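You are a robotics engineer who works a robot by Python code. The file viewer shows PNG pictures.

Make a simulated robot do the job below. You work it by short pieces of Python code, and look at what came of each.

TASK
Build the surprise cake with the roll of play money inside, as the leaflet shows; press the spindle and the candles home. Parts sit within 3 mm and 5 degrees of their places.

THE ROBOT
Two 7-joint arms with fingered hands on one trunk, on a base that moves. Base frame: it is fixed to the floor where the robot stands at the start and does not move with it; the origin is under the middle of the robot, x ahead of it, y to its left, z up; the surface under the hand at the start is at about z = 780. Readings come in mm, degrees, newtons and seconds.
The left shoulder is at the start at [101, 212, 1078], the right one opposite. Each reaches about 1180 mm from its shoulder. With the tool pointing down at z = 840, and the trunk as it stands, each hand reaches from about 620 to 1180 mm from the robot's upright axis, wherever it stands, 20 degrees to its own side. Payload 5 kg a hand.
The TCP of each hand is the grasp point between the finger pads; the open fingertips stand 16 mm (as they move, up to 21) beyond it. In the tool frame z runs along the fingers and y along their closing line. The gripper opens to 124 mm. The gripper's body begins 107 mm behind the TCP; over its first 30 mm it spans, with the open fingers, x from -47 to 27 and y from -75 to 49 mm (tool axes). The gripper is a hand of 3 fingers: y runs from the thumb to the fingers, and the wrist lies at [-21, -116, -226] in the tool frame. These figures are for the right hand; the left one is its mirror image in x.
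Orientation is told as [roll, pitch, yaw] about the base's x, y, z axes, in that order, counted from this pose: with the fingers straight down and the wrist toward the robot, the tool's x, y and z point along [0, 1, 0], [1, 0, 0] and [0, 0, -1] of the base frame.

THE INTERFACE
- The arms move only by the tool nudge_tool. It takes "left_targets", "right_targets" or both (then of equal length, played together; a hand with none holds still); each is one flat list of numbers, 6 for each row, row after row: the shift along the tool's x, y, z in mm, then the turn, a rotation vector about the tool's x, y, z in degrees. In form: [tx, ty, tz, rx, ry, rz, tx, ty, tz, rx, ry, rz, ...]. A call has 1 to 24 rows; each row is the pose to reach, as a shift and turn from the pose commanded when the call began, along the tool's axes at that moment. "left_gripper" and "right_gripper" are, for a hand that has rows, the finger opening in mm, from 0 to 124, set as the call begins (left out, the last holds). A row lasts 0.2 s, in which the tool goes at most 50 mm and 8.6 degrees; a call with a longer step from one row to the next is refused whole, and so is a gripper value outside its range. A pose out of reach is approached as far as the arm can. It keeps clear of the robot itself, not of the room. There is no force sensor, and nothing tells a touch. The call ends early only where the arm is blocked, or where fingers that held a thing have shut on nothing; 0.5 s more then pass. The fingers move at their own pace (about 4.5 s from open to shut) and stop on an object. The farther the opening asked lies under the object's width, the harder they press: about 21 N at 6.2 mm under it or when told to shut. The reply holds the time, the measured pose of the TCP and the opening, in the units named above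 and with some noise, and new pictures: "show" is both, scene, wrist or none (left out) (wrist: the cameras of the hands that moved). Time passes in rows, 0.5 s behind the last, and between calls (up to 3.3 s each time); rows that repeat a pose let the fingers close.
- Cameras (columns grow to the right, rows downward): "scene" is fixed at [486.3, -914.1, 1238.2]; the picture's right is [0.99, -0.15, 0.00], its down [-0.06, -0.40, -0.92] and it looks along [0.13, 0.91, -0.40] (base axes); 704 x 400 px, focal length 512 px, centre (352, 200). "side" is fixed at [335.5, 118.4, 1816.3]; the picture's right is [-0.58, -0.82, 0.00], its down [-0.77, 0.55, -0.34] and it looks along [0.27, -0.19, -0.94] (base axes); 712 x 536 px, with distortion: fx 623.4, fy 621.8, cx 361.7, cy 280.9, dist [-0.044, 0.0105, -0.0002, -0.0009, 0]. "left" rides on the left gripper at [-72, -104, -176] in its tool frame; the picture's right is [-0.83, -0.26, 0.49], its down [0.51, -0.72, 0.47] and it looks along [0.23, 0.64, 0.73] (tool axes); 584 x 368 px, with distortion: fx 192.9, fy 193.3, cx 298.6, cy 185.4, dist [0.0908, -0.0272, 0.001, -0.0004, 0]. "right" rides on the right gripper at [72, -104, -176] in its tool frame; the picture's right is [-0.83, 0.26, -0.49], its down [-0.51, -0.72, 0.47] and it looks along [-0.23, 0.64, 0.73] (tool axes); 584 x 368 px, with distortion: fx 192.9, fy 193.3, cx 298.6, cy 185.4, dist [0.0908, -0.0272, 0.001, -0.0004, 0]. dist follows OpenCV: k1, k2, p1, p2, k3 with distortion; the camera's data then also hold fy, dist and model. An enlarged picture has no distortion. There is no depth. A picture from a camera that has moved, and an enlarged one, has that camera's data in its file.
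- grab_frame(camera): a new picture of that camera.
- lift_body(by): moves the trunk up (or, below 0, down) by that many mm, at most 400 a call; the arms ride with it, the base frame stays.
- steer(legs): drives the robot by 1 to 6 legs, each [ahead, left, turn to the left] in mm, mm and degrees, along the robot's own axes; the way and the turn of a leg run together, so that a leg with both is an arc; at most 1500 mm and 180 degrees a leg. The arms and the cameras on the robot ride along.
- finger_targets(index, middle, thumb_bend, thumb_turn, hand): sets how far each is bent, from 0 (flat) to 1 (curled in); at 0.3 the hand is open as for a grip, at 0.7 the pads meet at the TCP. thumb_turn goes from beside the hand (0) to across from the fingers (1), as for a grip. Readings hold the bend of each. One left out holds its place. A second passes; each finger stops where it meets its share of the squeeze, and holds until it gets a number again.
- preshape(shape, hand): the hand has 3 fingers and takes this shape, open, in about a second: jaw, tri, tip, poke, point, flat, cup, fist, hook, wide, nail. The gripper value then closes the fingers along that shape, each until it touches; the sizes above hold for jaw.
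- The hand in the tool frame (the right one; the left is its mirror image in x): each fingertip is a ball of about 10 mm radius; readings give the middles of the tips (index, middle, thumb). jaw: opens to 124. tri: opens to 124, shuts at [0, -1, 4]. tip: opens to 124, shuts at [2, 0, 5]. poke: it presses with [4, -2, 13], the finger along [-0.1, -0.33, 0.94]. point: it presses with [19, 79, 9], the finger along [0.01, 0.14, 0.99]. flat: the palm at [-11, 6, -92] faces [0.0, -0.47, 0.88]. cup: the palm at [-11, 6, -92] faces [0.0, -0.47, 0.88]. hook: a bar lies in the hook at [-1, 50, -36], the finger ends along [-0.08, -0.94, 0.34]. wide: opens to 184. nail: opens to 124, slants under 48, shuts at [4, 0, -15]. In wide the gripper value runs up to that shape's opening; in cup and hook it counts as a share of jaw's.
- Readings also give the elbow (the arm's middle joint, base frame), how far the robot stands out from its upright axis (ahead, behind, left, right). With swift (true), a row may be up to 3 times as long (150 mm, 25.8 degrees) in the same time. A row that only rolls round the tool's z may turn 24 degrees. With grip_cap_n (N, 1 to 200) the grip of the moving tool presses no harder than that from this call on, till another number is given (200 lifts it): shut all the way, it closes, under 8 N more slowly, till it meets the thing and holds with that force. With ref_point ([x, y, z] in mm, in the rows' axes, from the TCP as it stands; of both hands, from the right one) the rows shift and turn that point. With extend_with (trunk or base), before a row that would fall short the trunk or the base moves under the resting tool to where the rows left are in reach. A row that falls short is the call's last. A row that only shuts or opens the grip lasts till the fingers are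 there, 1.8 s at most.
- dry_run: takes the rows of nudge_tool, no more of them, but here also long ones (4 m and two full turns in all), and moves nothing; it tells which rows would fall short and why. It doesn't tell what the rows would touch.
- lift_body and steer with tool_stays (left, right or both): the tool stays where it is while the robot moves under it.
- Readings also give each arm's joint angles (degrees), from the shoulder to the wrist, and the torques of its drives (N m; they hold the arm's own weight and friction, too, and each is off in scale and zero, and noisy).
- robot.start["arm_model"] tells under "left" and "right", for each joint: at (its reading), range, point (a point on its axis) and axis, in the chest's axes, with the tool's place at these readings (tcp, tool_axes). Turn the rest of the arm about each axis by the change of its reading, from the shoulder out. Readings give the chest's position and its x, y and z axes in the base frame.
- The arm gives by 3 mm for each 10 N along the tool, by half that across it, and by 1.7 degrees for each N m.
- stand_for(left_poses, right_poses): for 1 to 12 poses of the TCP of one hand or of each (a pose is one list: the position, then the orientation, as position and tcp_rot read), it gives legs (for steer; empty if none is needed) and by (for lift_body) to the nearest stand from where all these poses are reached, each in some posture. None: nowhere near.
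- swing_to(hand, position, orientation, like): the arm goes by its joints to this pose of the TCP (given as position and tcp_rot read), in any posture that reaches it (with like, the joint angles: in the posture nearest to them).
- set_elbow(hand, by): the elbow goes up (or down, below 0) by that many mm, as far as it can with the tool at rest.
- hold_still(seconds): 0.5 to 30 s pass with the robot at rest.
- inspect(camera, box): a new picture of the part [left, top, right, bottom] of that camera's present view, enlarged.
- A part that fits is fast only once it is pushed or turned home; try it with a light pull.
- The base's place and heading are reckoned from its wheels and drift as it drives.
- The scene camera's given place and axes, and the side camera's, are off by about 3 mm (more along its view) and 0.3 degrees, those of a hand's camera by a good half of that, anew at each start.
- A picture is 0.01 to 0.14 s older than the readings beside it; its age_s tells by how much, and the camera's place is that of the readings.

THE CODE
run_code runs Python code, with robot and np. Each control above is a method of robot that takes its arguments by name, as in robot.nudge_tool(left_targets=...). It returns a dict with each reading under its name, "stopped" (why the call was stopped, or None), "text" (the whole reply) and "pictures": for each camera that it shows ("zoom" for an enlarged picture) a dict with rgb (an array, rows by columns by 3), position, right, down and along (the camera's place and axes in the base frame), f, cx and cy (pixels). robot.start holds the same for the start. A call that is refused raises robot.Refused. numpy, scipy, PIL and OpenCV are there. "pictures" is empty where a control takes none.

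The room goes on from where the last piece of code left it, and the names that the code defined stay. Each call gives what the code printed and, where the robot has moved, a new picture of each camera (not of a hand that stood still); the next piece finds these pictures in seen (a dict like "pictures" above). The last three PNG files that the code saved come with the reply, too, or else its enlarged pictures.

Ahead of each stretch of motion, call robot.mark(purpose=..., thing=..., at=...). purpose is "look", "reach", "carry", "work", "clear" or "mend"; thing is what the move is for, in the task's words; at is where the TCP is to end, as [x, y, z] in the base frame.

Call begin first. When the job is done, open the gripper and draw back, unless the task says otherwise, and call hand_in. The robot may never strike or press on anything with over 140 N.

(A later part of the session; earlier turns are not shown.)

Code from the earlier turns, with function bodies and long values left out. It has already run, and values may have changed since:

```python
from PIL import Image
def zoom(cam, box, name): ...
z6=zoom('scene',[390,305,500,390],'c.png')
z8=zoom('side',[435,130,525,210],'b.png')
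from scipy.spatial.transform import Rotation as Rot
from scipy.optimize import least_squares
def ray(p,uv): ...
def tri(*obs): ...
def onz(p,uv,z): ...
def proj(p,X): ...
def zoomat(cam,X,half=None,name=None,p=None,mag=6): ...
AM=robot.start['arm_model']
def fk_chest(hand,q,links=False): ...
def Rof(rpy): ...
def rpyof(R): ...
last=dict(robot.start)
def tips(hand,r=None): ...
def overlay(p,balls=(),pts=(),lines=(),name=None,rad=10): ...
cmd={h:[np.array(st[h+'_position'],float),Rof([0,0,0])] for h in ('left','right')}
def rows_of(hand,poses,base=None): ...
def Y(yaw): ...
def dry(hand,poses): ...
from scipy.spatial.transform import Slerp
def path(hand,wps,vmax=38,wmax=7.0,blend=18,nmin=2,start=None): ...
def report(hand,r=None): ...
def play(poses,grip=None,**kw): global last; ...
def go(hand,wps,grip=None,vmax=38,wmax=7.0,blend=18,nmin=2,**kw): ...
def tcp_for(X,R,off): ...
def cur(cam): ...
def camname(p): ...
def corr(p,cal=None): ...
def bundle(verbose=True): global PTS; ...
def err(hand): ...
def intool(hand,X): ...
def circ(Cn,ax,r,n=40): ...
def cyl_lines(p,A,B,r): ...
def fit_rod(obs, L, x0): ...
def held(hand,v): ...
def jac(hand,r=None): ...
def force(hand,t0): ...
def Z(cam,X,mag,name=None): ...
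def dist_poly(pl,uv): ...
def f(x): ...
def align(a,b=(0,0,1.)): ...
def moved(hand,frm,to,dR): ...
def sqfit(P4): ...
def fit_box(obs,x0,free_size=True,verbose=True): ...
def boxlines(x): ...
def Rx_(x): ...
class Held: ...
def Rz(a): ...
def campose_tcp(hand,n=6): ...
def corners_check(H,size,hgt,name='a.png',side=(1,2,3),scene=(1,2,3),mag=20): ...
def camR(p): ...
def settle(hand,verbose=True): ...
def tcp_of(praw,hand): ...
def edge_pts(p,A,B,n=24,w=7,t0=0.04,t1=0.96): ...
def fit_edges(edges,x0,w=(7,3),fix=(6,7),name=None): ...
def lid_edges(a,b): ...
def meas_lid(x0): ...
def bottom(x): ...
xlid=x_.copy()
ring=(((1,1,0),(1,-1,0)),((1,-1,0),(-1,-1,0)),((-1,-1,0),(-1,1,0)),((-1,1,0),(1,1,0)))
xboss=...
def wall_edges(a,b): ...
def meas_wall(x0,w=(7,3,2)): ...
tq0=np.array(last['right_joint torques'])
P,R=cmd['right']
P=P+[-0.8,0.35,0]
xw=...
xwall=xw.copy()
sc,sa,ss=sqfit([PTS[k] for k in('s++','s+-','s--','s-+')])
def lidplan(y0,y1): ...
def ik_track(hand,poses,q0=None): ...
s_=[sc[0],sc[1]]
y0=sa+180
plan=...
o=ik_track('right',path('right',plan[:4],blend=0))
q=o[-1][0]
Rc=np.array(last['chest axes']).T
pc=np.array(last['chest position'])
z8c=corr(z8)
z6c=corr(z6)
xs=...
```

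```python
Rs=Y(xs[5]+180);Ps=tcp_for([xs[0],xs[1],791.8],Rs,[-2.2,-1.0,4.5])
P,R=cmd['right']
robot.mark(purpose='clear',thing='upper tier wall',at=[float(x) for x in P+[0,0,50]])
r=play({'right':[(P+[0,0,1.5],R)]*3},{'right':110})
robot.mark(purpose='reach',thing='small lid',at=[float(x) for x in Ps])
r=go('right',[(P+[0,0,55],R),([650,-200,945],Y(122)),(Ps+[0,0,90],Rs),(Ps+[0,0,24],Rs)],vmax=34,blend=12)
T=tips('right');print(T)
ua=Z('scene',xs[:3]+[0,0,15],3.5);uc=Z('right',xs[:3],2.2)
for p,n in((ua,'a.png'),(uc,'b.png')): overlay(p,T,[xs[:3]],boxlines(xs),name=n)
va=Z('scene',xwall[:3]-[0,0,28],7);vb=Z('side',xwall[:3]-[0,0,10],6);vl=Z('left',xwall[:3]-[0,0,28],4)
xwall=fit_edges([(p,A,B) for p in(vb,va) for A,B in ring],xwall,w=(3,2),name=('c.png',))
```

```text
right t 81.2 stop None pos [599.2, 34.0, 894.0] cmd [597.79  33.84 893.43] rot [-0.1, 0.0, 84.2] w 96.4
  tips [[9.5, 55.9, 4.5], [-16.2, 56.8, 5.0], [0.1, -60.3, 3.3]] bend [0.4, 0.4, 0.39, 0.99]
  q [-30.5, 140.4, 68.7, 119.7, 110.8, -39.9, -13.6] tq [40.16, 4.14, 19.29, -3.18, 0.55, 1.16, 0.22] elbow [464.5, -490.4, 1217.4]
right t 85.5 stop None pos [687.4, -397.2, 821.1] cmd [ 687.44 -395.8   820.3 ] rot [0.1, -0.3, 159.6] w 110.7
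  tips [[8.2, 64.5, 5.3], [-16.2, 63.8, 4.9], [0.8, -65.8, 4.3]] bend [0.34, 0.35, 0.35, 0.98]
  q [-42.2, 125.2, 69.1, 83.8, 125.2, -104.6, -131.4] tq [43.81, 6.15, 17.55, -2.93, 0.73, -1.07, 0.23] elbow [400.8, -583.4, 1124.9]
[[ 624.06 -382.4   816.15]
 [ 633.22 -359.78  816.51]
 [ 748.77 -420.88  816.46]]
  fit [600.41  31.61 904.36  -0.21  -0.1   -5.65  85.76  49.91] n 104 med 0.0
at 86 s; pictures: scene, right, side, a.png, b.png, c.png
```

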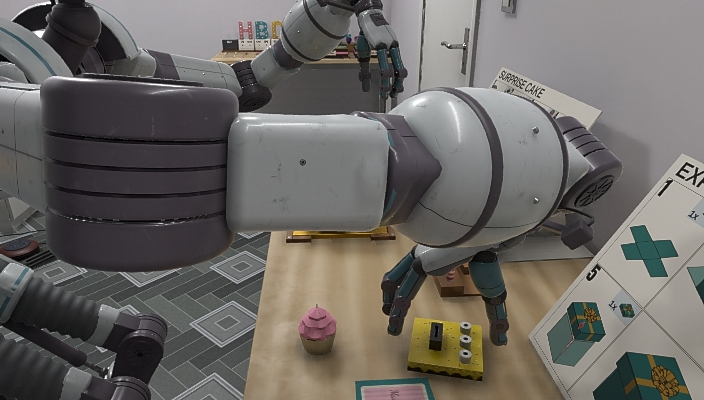

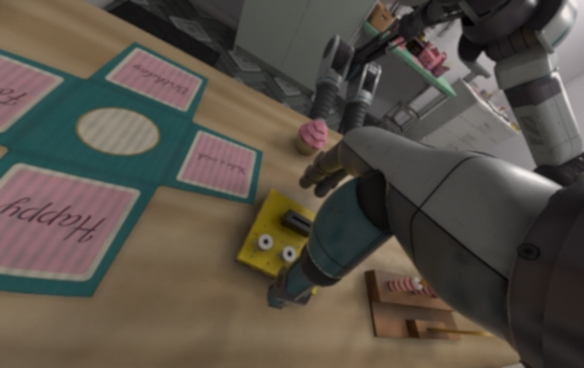

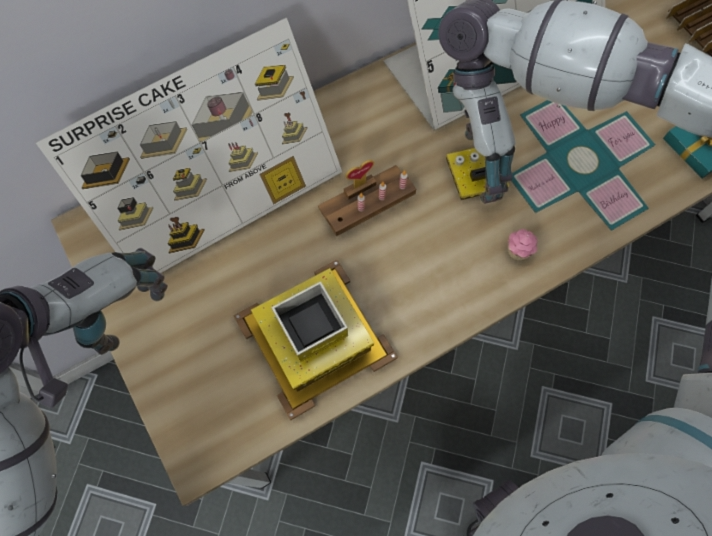

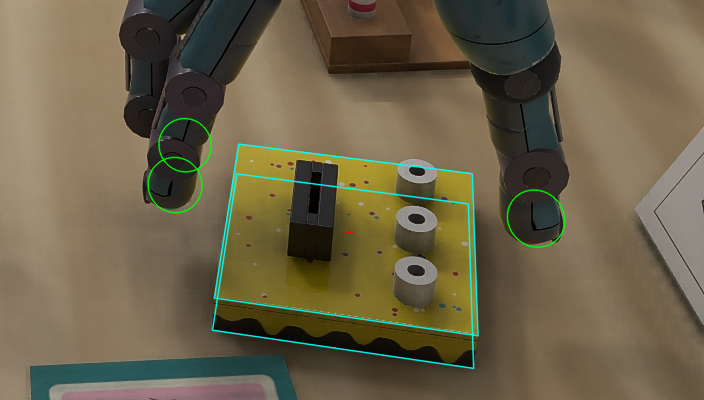

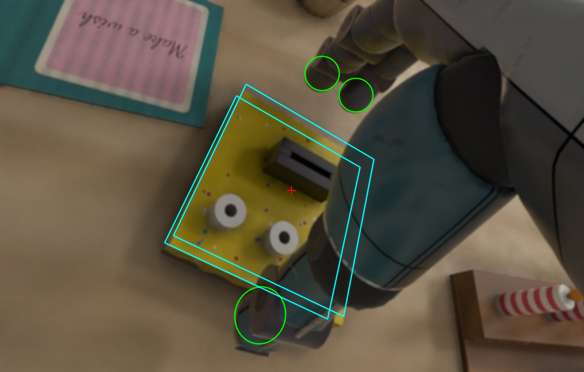

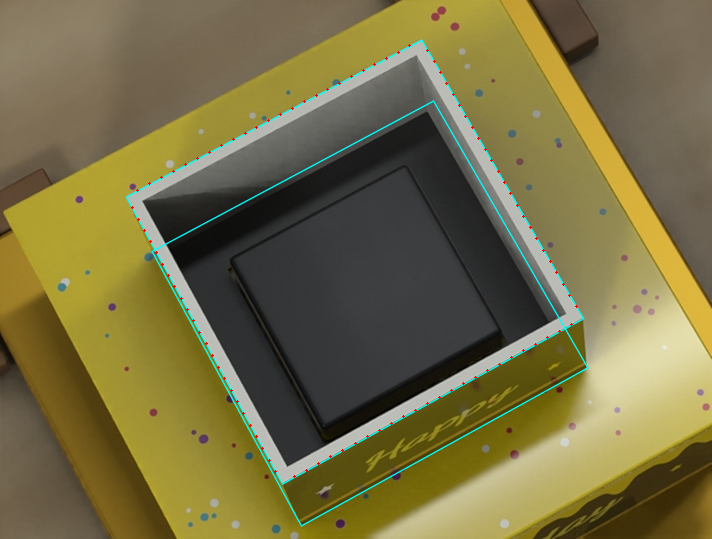

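```python
xwall=fit_edges([(vb,A,B) for A,B in ring],[600.41,31.61,903.5,0,0,-5.63,85.76,49.91],w=(3,2),fix=(2,3,4,7))
tq0=np.array(last['right_joint torques'])
P=Ps+[0,1.0,-0.4]
r=go('right',[(P,Rs)],vmax=9);print(force('right',tq0))
r=play({'right':[(P,Rs)]},{'right':0},grip_cap_n=11);print(force('right',tq0))
T=tips('right');print(T)
ua=Z('scene',xs[:3]+[0,0,5],4);uc=Z('side',xs[:3],6)
for p,n in((ua,'a.png'),(uc,'b.png')): overlay(p,T,[xs[:3]],boxlines(xs),name=n)
```

```text
fit [600.66  31.52 903.5   -0.    -0.    -5.63  85.87  49.91] n 104 med 0.03
right t 86.8 stop None pos [687.6, -394.7, 795.5] cmd [ 687.44 -394.8   795.9 ] rot [0.1, -0.2, 159.6] w 110.7
  tips [[8.2, 64.5, 5.3], [-16.2, 63.8, 4.9], [0.8, -65.8, 4.3]] bend [0.34, 0.35, 0.35, 0.98]
  q [-43.8, 125.7, 68.3, 83.3, 124.5, -102.7, -132.4] tq [42.95, 4.92, 17.35, -2.13, 0.93, -1.02, 0.27] elbow [406.1, -580.2, 1119.3]
[-0.91  0.61 -1.03]
right t 88.7 stop None pos [687.6, -394.7, 795.6] cmd [ 687.44 -394.8   795.9 ] rot [0.1, -0.2, 159.6] w 86.9
  tips [[8.9, 53.0, 4.4], [-15.7, 52.9, 5.2], [0.3, -55.2, 3.8]] bend [0.42, 0.42, 0.42, 0.99]
  q [-43.7, 125.7, 68.3, 83.4, 124.5, -102.7, -132.4] tq [43.25, 4.13, 17.71, -1.84, 0.88, -1.02, 0.32] elbow [406.1, -580.2, 1119.3]
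[-0.74  0.32 -0.63]
[[ 634.81 -384.57  791.4 ]
 [ 643.47 -361.55  790.56]
 [ 739.22 -414.22  791.61]]
at 89 s; pictures: scene, right, side, a.png, b.png
```

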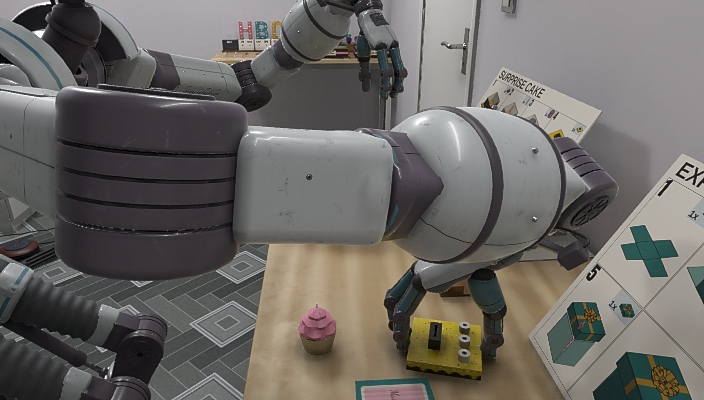

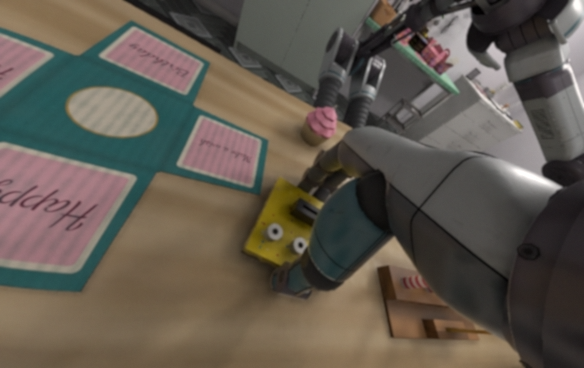

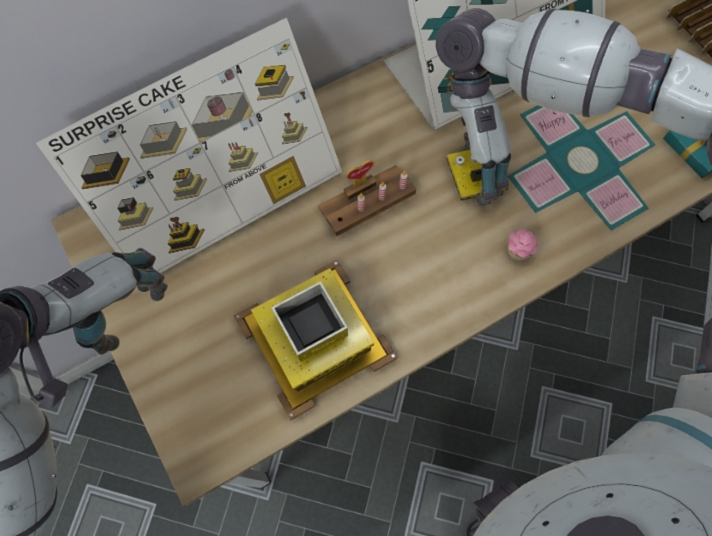

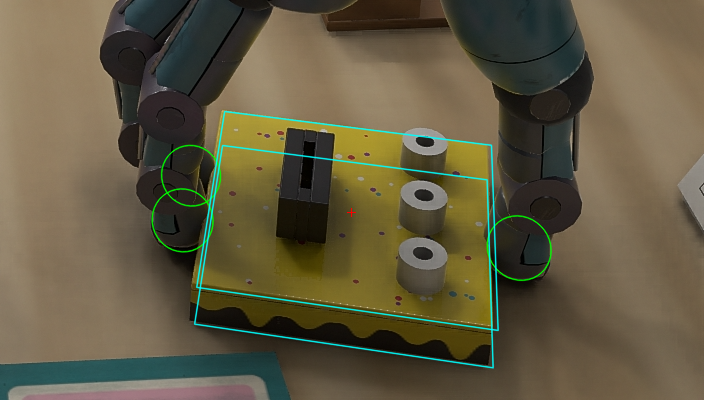

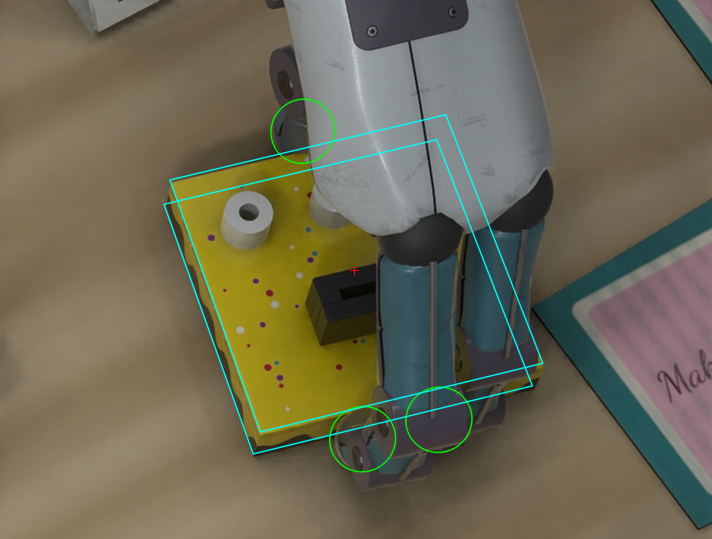

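```python
H=Held('right',np.array([687.6,-393.5,780.8]),Rz(xs[5]+180));print(H.p)
Rf=Y(xwall[5]);Pf=np.array([xwall[0],xwall[1],903.5+2.6-14.7])-Rf@H.p
robot.mark(purpose='carry',thing='small lid',at=[float(x) for x in Pf])
P=cmd['right'][0]
up=[(P+[0,0,d],Rs) for d in (4,14)]
ps=up+path('right',[(P+[0,0,85],Y(152)),([665,-340,935],Y(120)),([640,-270,945],Y(80))],vmax=32,blend=12,start=up[-1])
r=play({'right':ps})
e0={h:(np.array(last[h+'_position'])-cmd[h][0]) for h in cmd};b0=np.array(last['robot x, y, heading'])
r=robot.steer(legs=[[0,100,0]]);last.update(r);print(r['text']);b1=np.array(last['robot x, y, heading']);print(b0,b1)
```

```text
[-1.15  0.37 14.8 ]
right t 92.6 stop None pos [640.5, -269.6, 946.5] cmd [ 640. -270.  945.] rot [-0.1, 0.0, 79.5] w 86.2
  tips [[8.9, 53.0, 4.4], [-15.7, 52.9, 5.2], [0.3, -55.2, 3.8]] bend [0.42, 0.42, 0.42, 0.99]
  q [-25.2, 110.6, 67.8, 111.8, 125.7, -62.7, -45.2] tq [31.9, 14.88, 19.74, -3.56, 1.12, 0.91, 0.06] elbow [284.6, -647.0, 1161.9]
t: 94.2
left_position: [716.7, 337.5, 999.7]
left_tcp_rot: [0.0, -0.2, -68.0]
left_width: 68.3
left_shape: jaw
left_bend: [0.48, 0.48, 0.48, 1.0]
left_fingertips: [[-9.3, 42.9, 5.5], [15.7, 43.9, 5.0], [-0.6, -45.8, 3.7]]
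left_joint angles: [98.8, 48.5, -31.2, 103.5, 93.7, -94.9, -20.7]
left_joint torques: [32.67, 6.64, 13.68, 1.32, 0.69, 1.02, -0.01]
left_elbow: [408.3, 658.1, 949.8]
right_position: [640.9, -171.5, 945.5]
right_tcp_rot: [-0.2, 0.1, 79.7]
right_width: 86.0
right_shape: jaw
right_bend: [0.42, 0.42, 0.43, 0.99]
right_fingertips: [[8.9, 53.0, 4.4], [-15.7, 52.9, 5.2], [1.0, -54.2, 3.9]]
right_joint angles: [-25.2, 110.5, 67.9, 111.9, 125.8, -62.7, -45.3]
right_joint torques: [31.85, 13.8, 19.65, -2.76, 1.13, 0.72, 0.29]
right_elbow: [280.2, -549.9, 1159.6]
trunk travel left (down, up): [-267.0, 297.0]
robot x, y, heading: [0.7, 98.9, -0.2]
stands out: [774.0, 298.0, 654.0, 737.0]
chest position: [85.0, 98.8, 1090.0]
chest axes: [[0.8032, 0.0004, -0.5958], [0.0003, 1.0, 0.001], [0.5958, -0.001, 0.8032]]
[-3.8 -2.4  0.1] [ 0.7 98.9 -0.2]
at 94 s; pictures: scene, right, left, side
```

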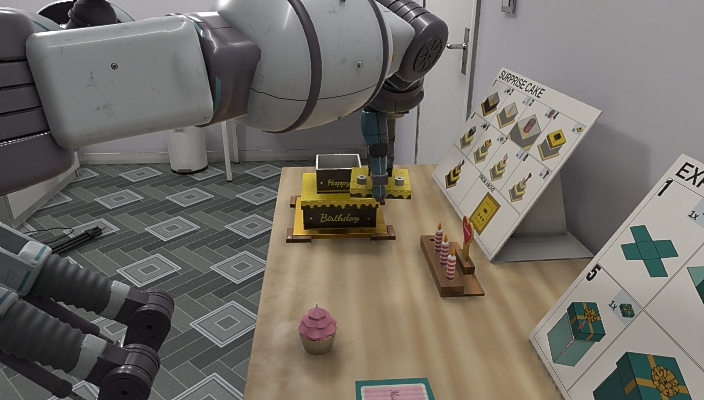

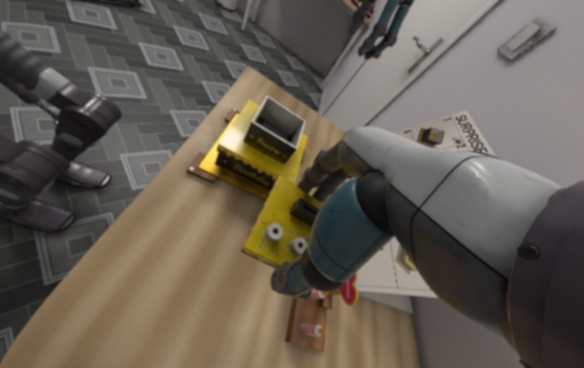

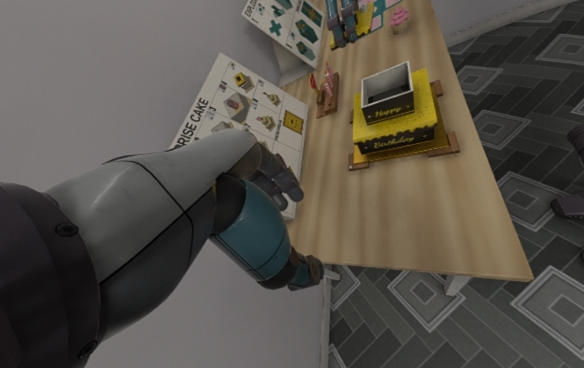

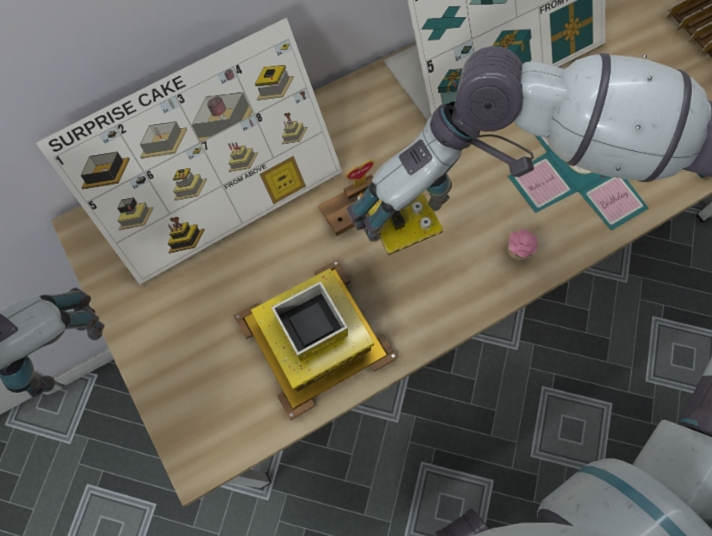

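```python
cmd['right']=[np.array([640.3,-171.7,944.6]),Y(80.1)]
cmd['left']=[np.array([715.,337.5,1000]),Y(-68)]
H.show();X,Rh=H.pose()
x0=np.array([*(X+[0,0,14.7]),0,0,79.7-90,91.8,14.7])
ua=Z('scene',x0[:3],6);ub=Z('side',x0[:3],6)
overlay(ua,tips('right'),[],boxlines(x0),name='a.png');overlay(ub,tips('right'),[],boxlines(x0),name='b.png')
vl=Z('left',xwall[:3]-[0,0,28],4);overlay(vl,[],[],boxlines(xwall)+boxlines(xlid),name='c.png');
```

```text
held [ 642.14 -171.38  930.7 ] yaw,ry,rx [79.76 -0.24 -0.35]
at 94 s; pictures: a.png, b.png, c.png
```

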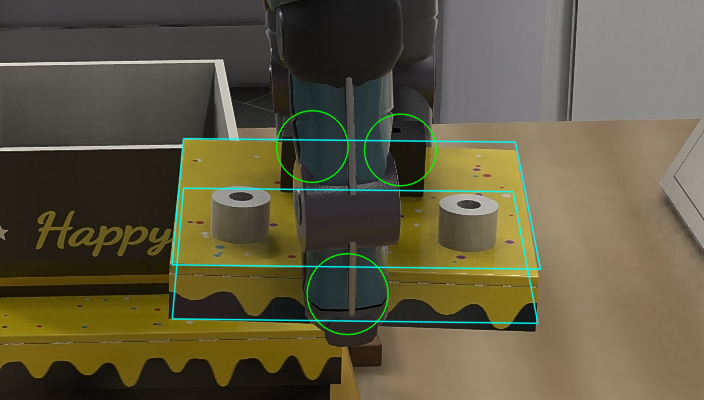

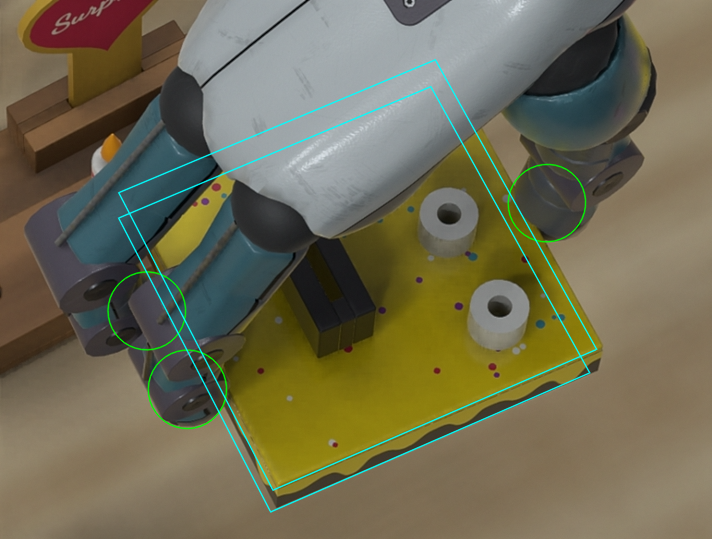

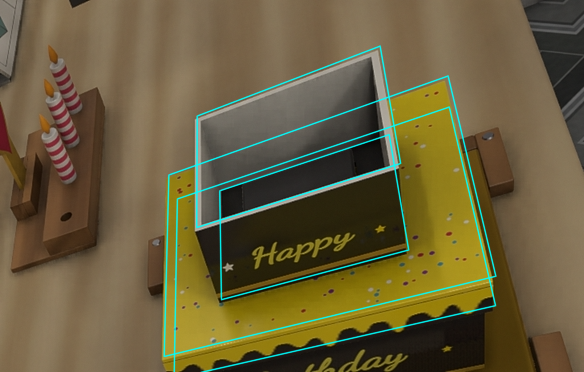

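```python
def loc(x,y,z): return (x/45.9,y/45.9,-z/14.7)
# in this pose the holders are on the local -y side
xh=fit_box([(ua,(184,138),(-1,1,0)),(ua,(515,150),(1,1,0)),(ua,(539,276),(1,-1,0)),(ua,(169,264),(-1,-1,0)),(ua,(170,318),(-1,-1,1)),(ua,(535,331),(1,-1,1)),
 (ua,(241,196),loc(-28.9,-23.9,10.5)),(ua,(469,204),loc(28.9,-23.9,10.5)),(ub,(499,306),loc(-28.9,-23.9,10.5)),(ub,(449,214),loc(0,-23.9,10.5)),
 (ub,(602,347),(-1,-1,0)),(ub,(277,487),(-1,1,0)),(ub,(598,370),(-1,-1,1)),(ub,(277,508),(-1,1,1))],x0,free_size=False)
H=Held('right',bottom(xh),Rx_(xh)@Rz(90));H.show()
P2,R2=H.target([xwall[0],xwall[1],912],Rz(xwall[5]));print(P2,rpyof(R2))
Rm=Slerp([0,1],Rot.from_matrix([cmd['right'][1],R2]))(0.93).as_matrix()
r=go('right',[([P2[0],P2[1]-8,948],Rm),(P2+[0,0,10],R2),(P2,R2)],vmax=26,wmax=6.5,blend=6)
H.show();X,Rh=H.pose();x0=np.array([*(X+[0,0,14.7]),0,0,xwall[5],91.8,14.7])
ua=Z('scene',x0[:3]-[0,0,10],8);ub=Z('side',x0[:3],6);vl=Z('left',x0[:3]-[0,0,25],4.5)
for p,n in((ua,'a.png'),(ub,'b.png'),(vl,'c.png')): Image.fromarray(p['rgb']).save(n)
```

```text
[ 641.71 -173.27  944.98   -0.01    1.29  -10.64   91.8    14.69] res [-0.5  0.9  0.8 -0.  -0.   0.7  1.  -0.  -1.2  0.1 -0.1 -0.1  0.1 -0.5 -0.3 -0.8  0.2  0.5 -0.7  0.   1.  -0.8  1.1 -1.1 -1.2  0.7 -0.5  0.7  0.
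 -0.2]
  held [ 641.38 -173.27  930.29] yaw,ry,rx [79.36  1.29 -0.01]
[602.1   33.05 926.28] [-1.27 -0.23 -4.89]
right t 97.8 stop None pos [603.4, 33.1, 926.8] cmd [602.1   33.05 926.28] rot [-1.3, -0.6, -5.2] w 89.4
  tips [[7.8, 52.1, 5.1], [-15.4, 52.4, 4.4], [0.5, -54.7, 3.9]] bend [0.42, 0.42, 0.41, 0.99]
  q [-16.7, 141.5, 62.4, 135.6, 69.7, -75.4, 103.9] tq [35.07, 6.47, 15.08, -5.76, -1.16, -0.26, 0.24] elbow [427.5, -387.9, 1302.2]
  held [601.84  32.16 911.59] yaw,ry,rx [-5.54 -0.47  0.13]
at 98 s; pictures: scene, right, side, a.png, b.png, c.png
```

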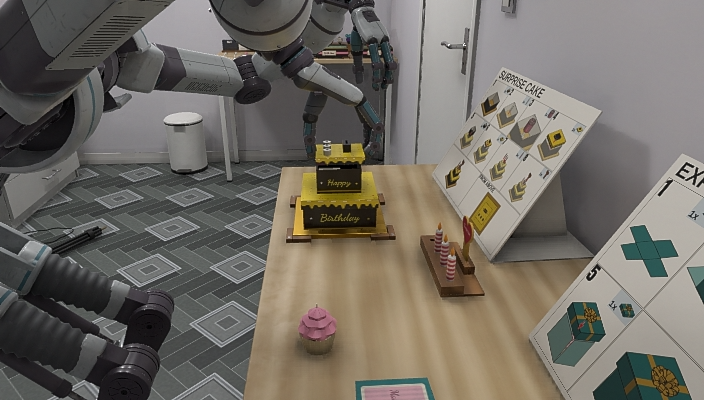

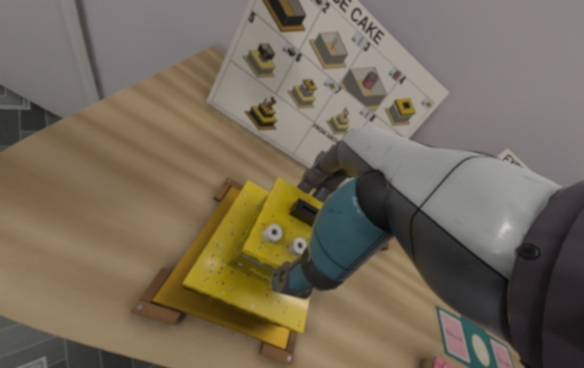

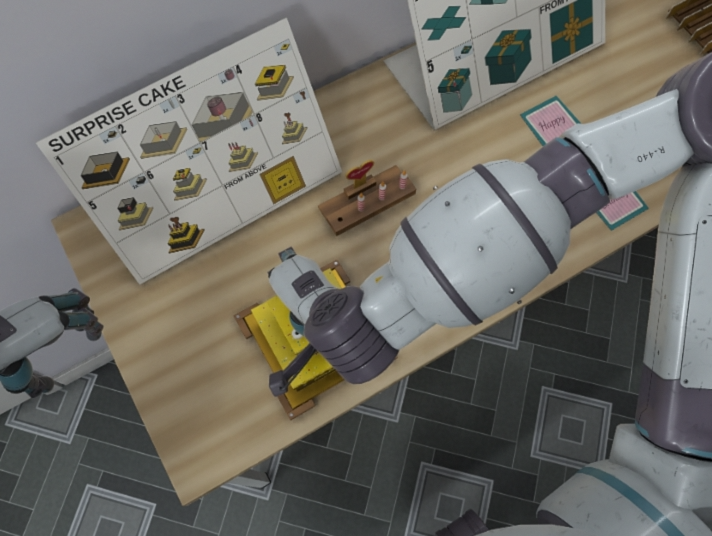

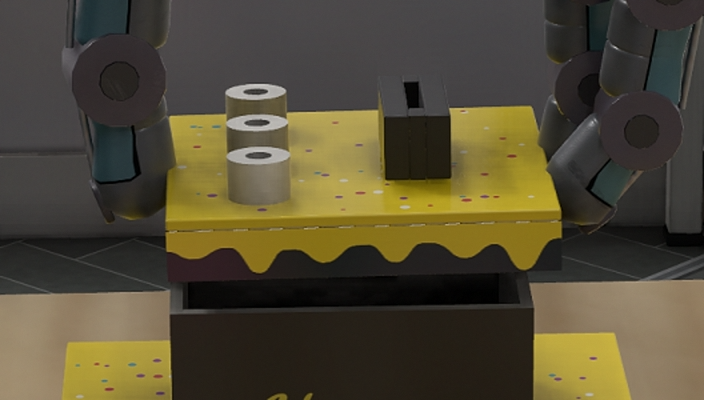

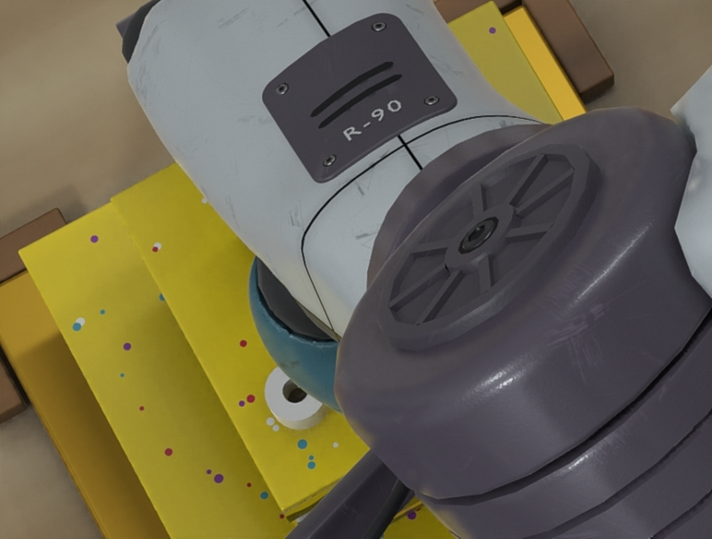

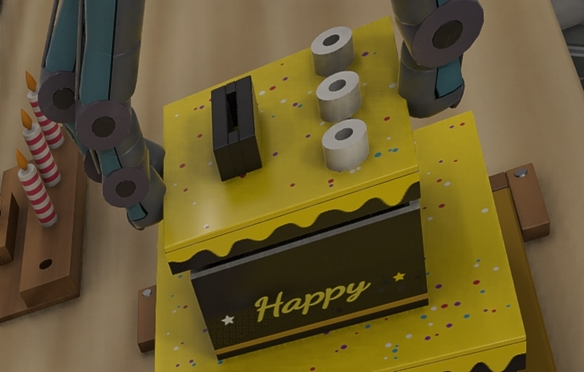

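```python
xh=fit_box([(ua,(532,106),(1,1,0)),(ua,(562,210),(1,-1,0)),(ua,(165,221),(-1,-1,0)),(ua,(167,283),(-1,-1,1)),(ua,(561,269),(1,-1,1)),
 (ua,(258,155),loc(-23.9,-28.9,10.5)),(ua,(257,123),loc(-23.9,0,10.5)),(ua,(255,92),loc(-23.9,28.9,10.5)),(ub,(295,391),loc(-23.9,28.9,10.5)),
 (ub,(109,199),(1,1,0)),(ub,(283,511),(-1,1,0))],x0,free_size=False)
def slid_edges(a,b): return [(a,(-1,1,0),(1,1,0),.02,.12),(a,(-1,1,0),(1,1,0),.34,.55),(a,(-1,1,0),(1,1,0),.8,.98),(a,(1,1,0),(1,-1,0)),(a,(-1,1,0),(-1,-1,0),.6,.98),(a,(-1,-1,0),(-1,-1,1),.05,.5),(a,(1,-1,0),(1,-1,1),.05,.45),(a,(-1,-1,0),(1,-1,0)),
  (b,(-1,1,0),(1,1,0)),(b,(1,1,0),(1,-1,0),.02,.18)]
xh=fit_edges(slid_edges(ua,ub),xh,w=(3,2),name=('a.png','b.png'));print(bottom(xh),xwall)
```

```text
[602.95  30.86 926.5   -2.42  -0.57  -5.34  91.81  14.7 ] res [ 0.1  0.2 -1.3 -0.7  0.5  0.8  1.2 -0.6  0.2  0.7  0.2  0.   0.  -0.6  0.8 -0.5  0.8  0.5  0.9 -0.1 -0.5  1.1  0.2 -0.1]
  fit [602.99  30.9  926.54  -2.17  -0.39  -5.35  91.81  14.7 ] n 245 med 0.04
[603.09  30.35 911.86] [600.66  31.52 903.5   -0.    -0.    -5.63  85.87  49.91]
at 98 s; pictures: a.png, b.png
```

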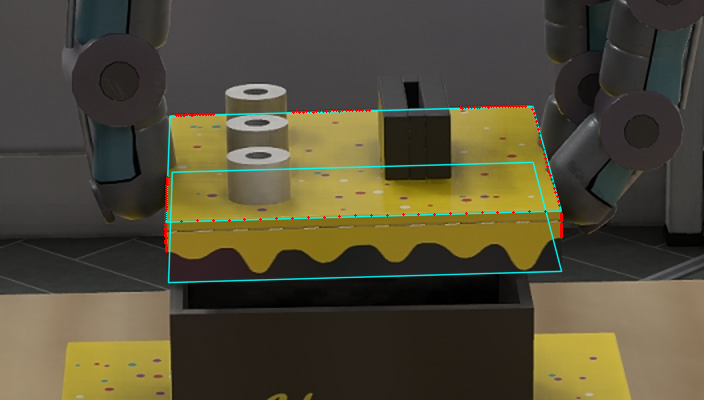

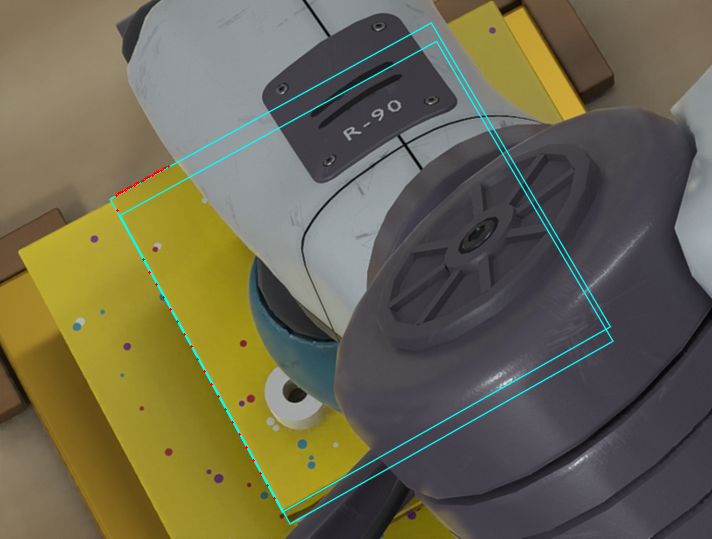

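```python
tgt=np.array([600.55,31.55]);tq0=np.array(last['right_joint torques'])
def meas_slid(x0,w=(5,3,2)):
    x0=np.array(x0,float)
    x=fit_edges(slid_edges(Z('scene',x0[:3]-[0,0,10],8),Z('side',x0[:3],6)),x0,w=w,name=('a.png','b.png'));print('  bottom',bottom(x));return x
dR=Rot.from_rotvec(0.85*Rot.from_matrix(Rz(xwall[5])@Rx_(xh).T).as_rotvec()).as_matrix()
P,R=moved('right',bottom(xh),[*tgt,906.2],dR)
r=go('right',[(P,R)],vmax=2.5,wmax=1)
xh=meas_slid([*tgt,920.9,-0.3,0,xwall[5],91.81,14.7],w=(7,4,2))
```

```text
right t 99.2 stop None pos [601.7, 34.8, 921.3] cmd [599.65  33.79 920.71] rot [0.2, -0.2, -5.2] w 88.2
  tips [[7.8, 52.1, 5.1], [-15.2, 53.4, 3.8], [0.5, -54.7, 3.9]] bend [0.42, 0.42, 0.42, 0.99]
  q [-17.3, 140.8, 62.3, 136.1, 68.9, -74.3, 104.8] tq [35.46, 6.97, 15.5, -5.29, -1.04, -0.27, 0.2] elbow [428.1, -393.0, 1295.8]
  fit [600.93  32.46 921.08  -1.14  -0.23  -5.38  91.97  14.7 ] n 245 med 0.06
  bottom [600.99  32.17 906.38]
at 99 s; pictures: scene, right, side, a.png, b.png
```

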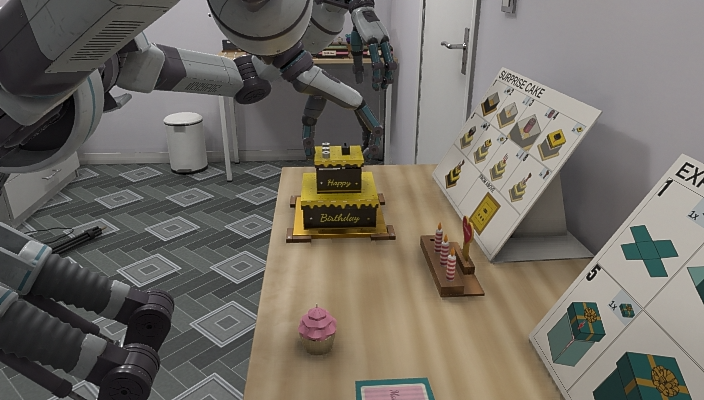

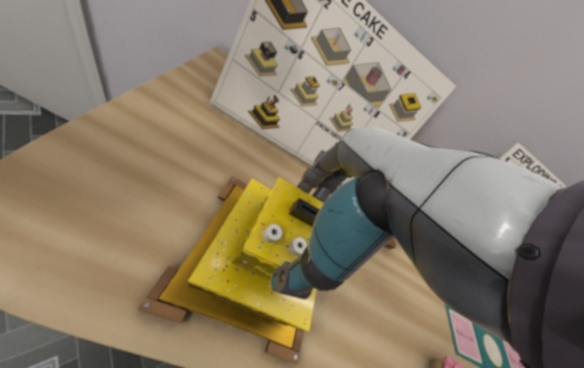

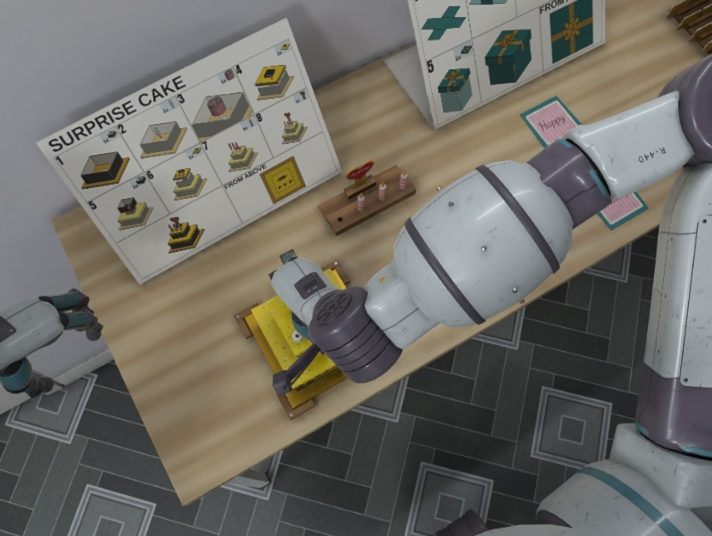

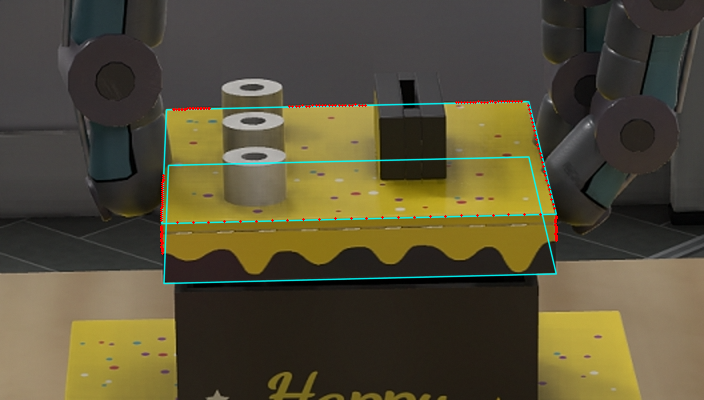

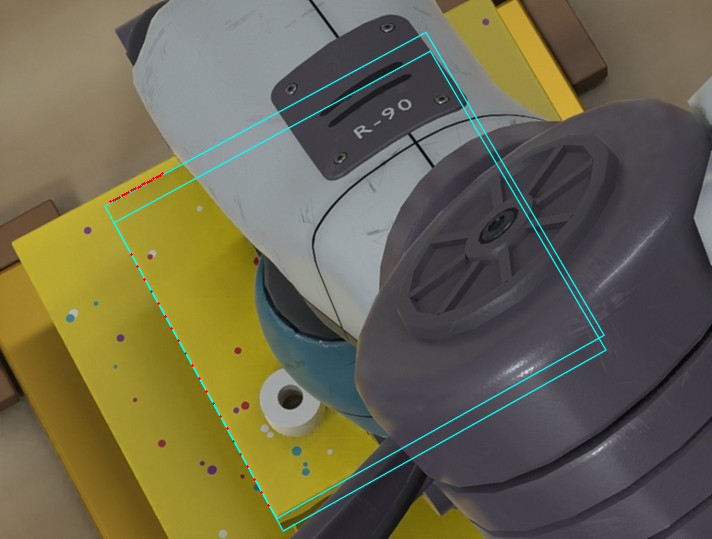

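```python
dR=Rot.from_rotvec(0.6*Rot.from_matrix(Rz(xwall[5])@Rx_(xh).T).as_rotvec()).as_matrix()
P,R=moved('right',bottom(xh),[600.45,31.65,bottom(xh)[2]],dR)
r=play({'right':[(P-[0,0,d],R) for d in (0.5,1.6,3,4.5,6,7)]})
xh=meas_slid([*tgt,last['right_position'][2]-0.2,-0.4,0,xwall[5],91.81,14.7],w=(7,4,2));print(force('right',tq0))
if bottom(xh)[2]<901 and abs(xh[3])<1.6 and abs(xh[4])<1.2:
    r=go('right',[(cmd['right'][0]-[0,0,xh[2]-904.8],R)],vmax=3.5)
    xh=meas_slid([*tgt,last['right_position'][2]-0.2,0,0,xwall[5],91.81,14.7],w=(7,4,2));print(force('right',tq0))
```

```text
right t 100.6 stop None pos [600.0, 34.0, 914.8] cmd [599.15  33.1  913.73] rot [1.3, 0.4, -5.8] w 87.6
  tips [[7.8, 52.1, 5.1], [-15.2, 53.4, 3.8], [0.5, -54.7, 3.9]] bend [0.42, 0.42, 0.42, 0.99]
  q [-18.0, 140.3, 61.9, 136.4, 68.1, -73.6, 105.8] tq [34.55, 6.77, 15.28, -7.06, -1.18, -0.37, 0.28] elbow [426.6, -394.8, 1292.3]
  fit [599.81  32.12 914.27  -0.14   0.08  -6.03  91.81  14.7 ] n 246 med 0.24
  bottom [599.79  32.09 899.57]
[ 1.16 -0.12 -0.71]
right t 101.7 stop None pos [601.2, 36.1, 907.6] cmd [599.15  33.1  904.26] rot [1.3, 0.3, -5.8] w 87.3
  tips [[7.8, 52.1, 5.1], [-14.6, 54.1, 4.8], [0.2, -54.1, 4.1]] bend [0.42, 0.42, 0.42, 0.99]
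  q [-18.6, 140.5, 61.3, 136.5, 66.9, -73.4, 106.6] tq [34.83, 6.68, 13.59, -4.77, -0.76, -0.27, 0.25] elbow [429.7, -391.1, 1286.0]
  fit [600.68  32.22 906.18   0.16  -0.02  -6.03  91.81  14.7 ] n 247 med 0.25
  bottom [600.68  32.26 891.48]
[-0.94 -0.33 -1.74]
at 102 s; pictures: scene, right, side, a.png, b.png
```

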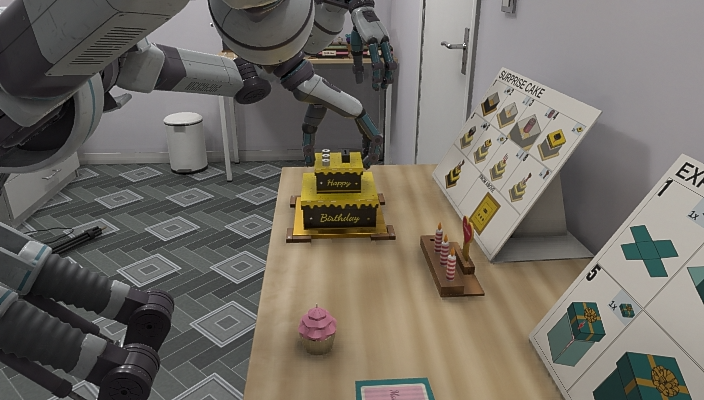

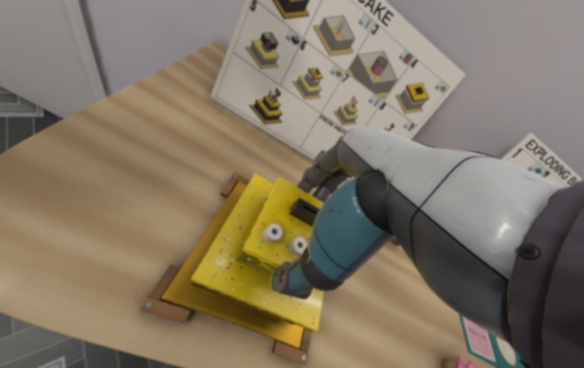

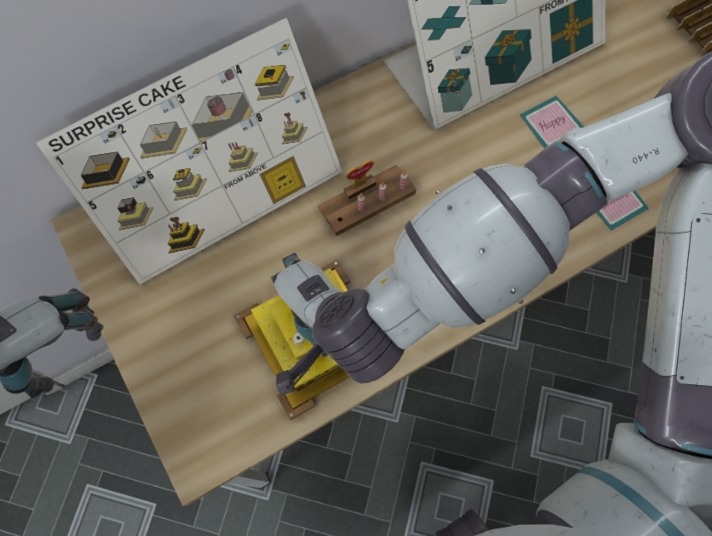

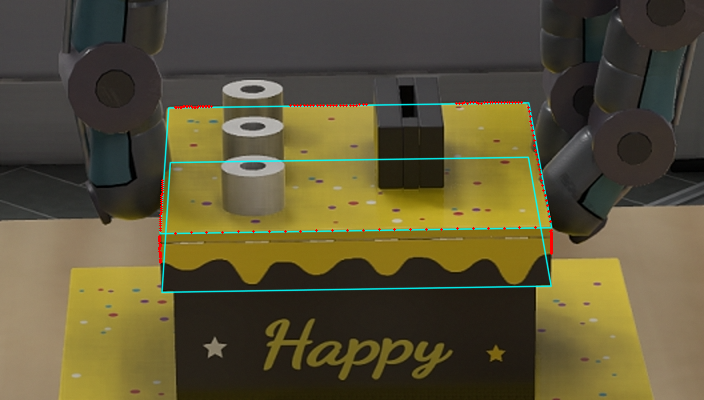

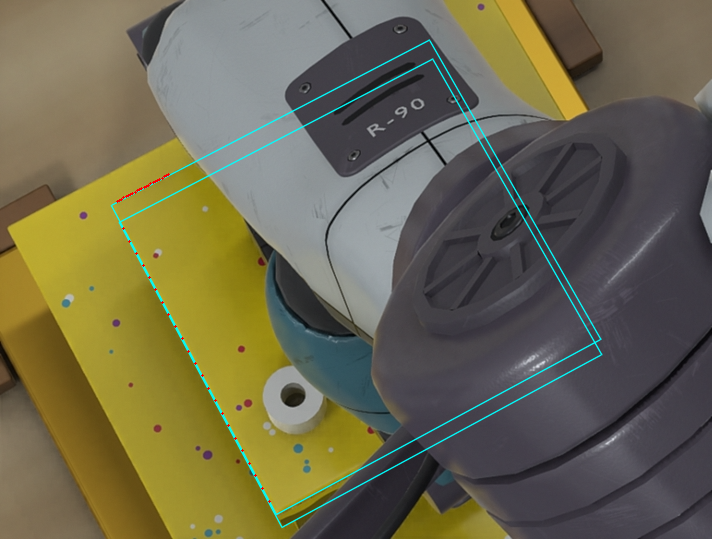

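```python
xsl=xh.copy()
tp_a=Z('scene',[785,-198,835],8,'b.png');tp_b=Z('side',[785,-198,835],12,'c.png');tp_l=Z('left',[785,-198,835],8)
cand={k:PTS[k].copy() for k in('c1','c2','c3')}
DR=np.array([-0.3,-1.2,-0.3])   # camera frame minus reading frame after the sidestep
def cgrip(k,R): return tcp_for([cand[k][0],cand[k][1],829],R,[1.5,-1.8,4.0])-DR
Rg=Y(55);Pg=cgrip('c1',Rg)
P,R=cmd['right']
robot.mark(purpose='clear',thing='small lid',at=[float(x) for x in P+[0,0,55]])
r=play({'right':[(P+[0.5,1.5,2.5],R)]*3},{'right':116})
r=go('right',[(P+[0,0,45],R),([625,-10,965],Y(8))],vmax=25,blend=8)
robot.mark(purpose='reach',thing='candle',at=[float(x) for x in Pg])
r=robot.preshape(shape='tip',hand='right');last.update(r)
r=go('right',[(Pg+[-10,15,100],Y(50)),(Pg+[0,0,48],Rg)],grip=30,vmax=20,nmin=15,blend=10)
T=tips('right');print(T)
ub=Z('side',cand['c1']+[0,0,5],7);overlay(ub,T,[cand['c1']],name='a.png');
```

```text
right t 103.2 stop None pos [602.4, 36.0, 906.4] cmd [599.65  34.6  906.76] rot [1.3, 0.4, -5.8] w 115.5
  tips [[9.0, 67.4, 4.4], [-15.2, 67.9, 5.0], [0.7, -69.0, 3.2]] bend [0.33, 0.32, 0.33, 0.97]
  q [-18.5, 140.7, 61.4, 136.4, 67.1, -73.4, 106.5] tq [35.67, 6.28, 15.44, -5.91, -1.21, -0.27, 0.3] elbow [428.8, -392.1, 1288.5]
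right t 104.7 stop None pos [625.5, -9.9, 966.3] cmd [625. -10. 965.] rot [0.0, -0.2, 7.8] w 115.5
  tips [[9.0, 67.4, 4.4], [-15.2, 67.9, 5.0], [0.7, -69.0, 3.2]] bend [0.33, 0.32, 0.33, 0.97]
  q [-13.9, 130.2, 62.9, 133.2, 73.8, -66.0, 79.5] tq [33.52, 10.84, 16.54, -7.13, -1.03, 0.45, 0.23] elbow [369.1, -456.7, 1273.7]
right t 109.3 stop None pos [750.9, -167.7, 882.9] cmd [ 749.64 -167.5   881.3 ] rot [-0.1, 0.1, 54.8] w 30.9
  tips [[2.2, 25.6, 6.1], [-12.0, -3.1, -57.0], [0.4, -26.0, 4.0]] bend [0.59, 0.93, 0.6, 1.0]
  q [-29.4, 117.7, 62.9, 104.2, 112.4, -46.8, -22.1] tq [37.93, 11.61, 20.07, -3.84, 0.4, 1.08, 0.34] elbow [336.9, -520.9, 1163.6]
[[ 763.86 -145.53  876.75]
 [ 758.89 -177.01  939.93]
 [ 735.59 -188.72  878.94]]
at 109 s; pictures: scene, right, side, b.png, c.png, a.png
```

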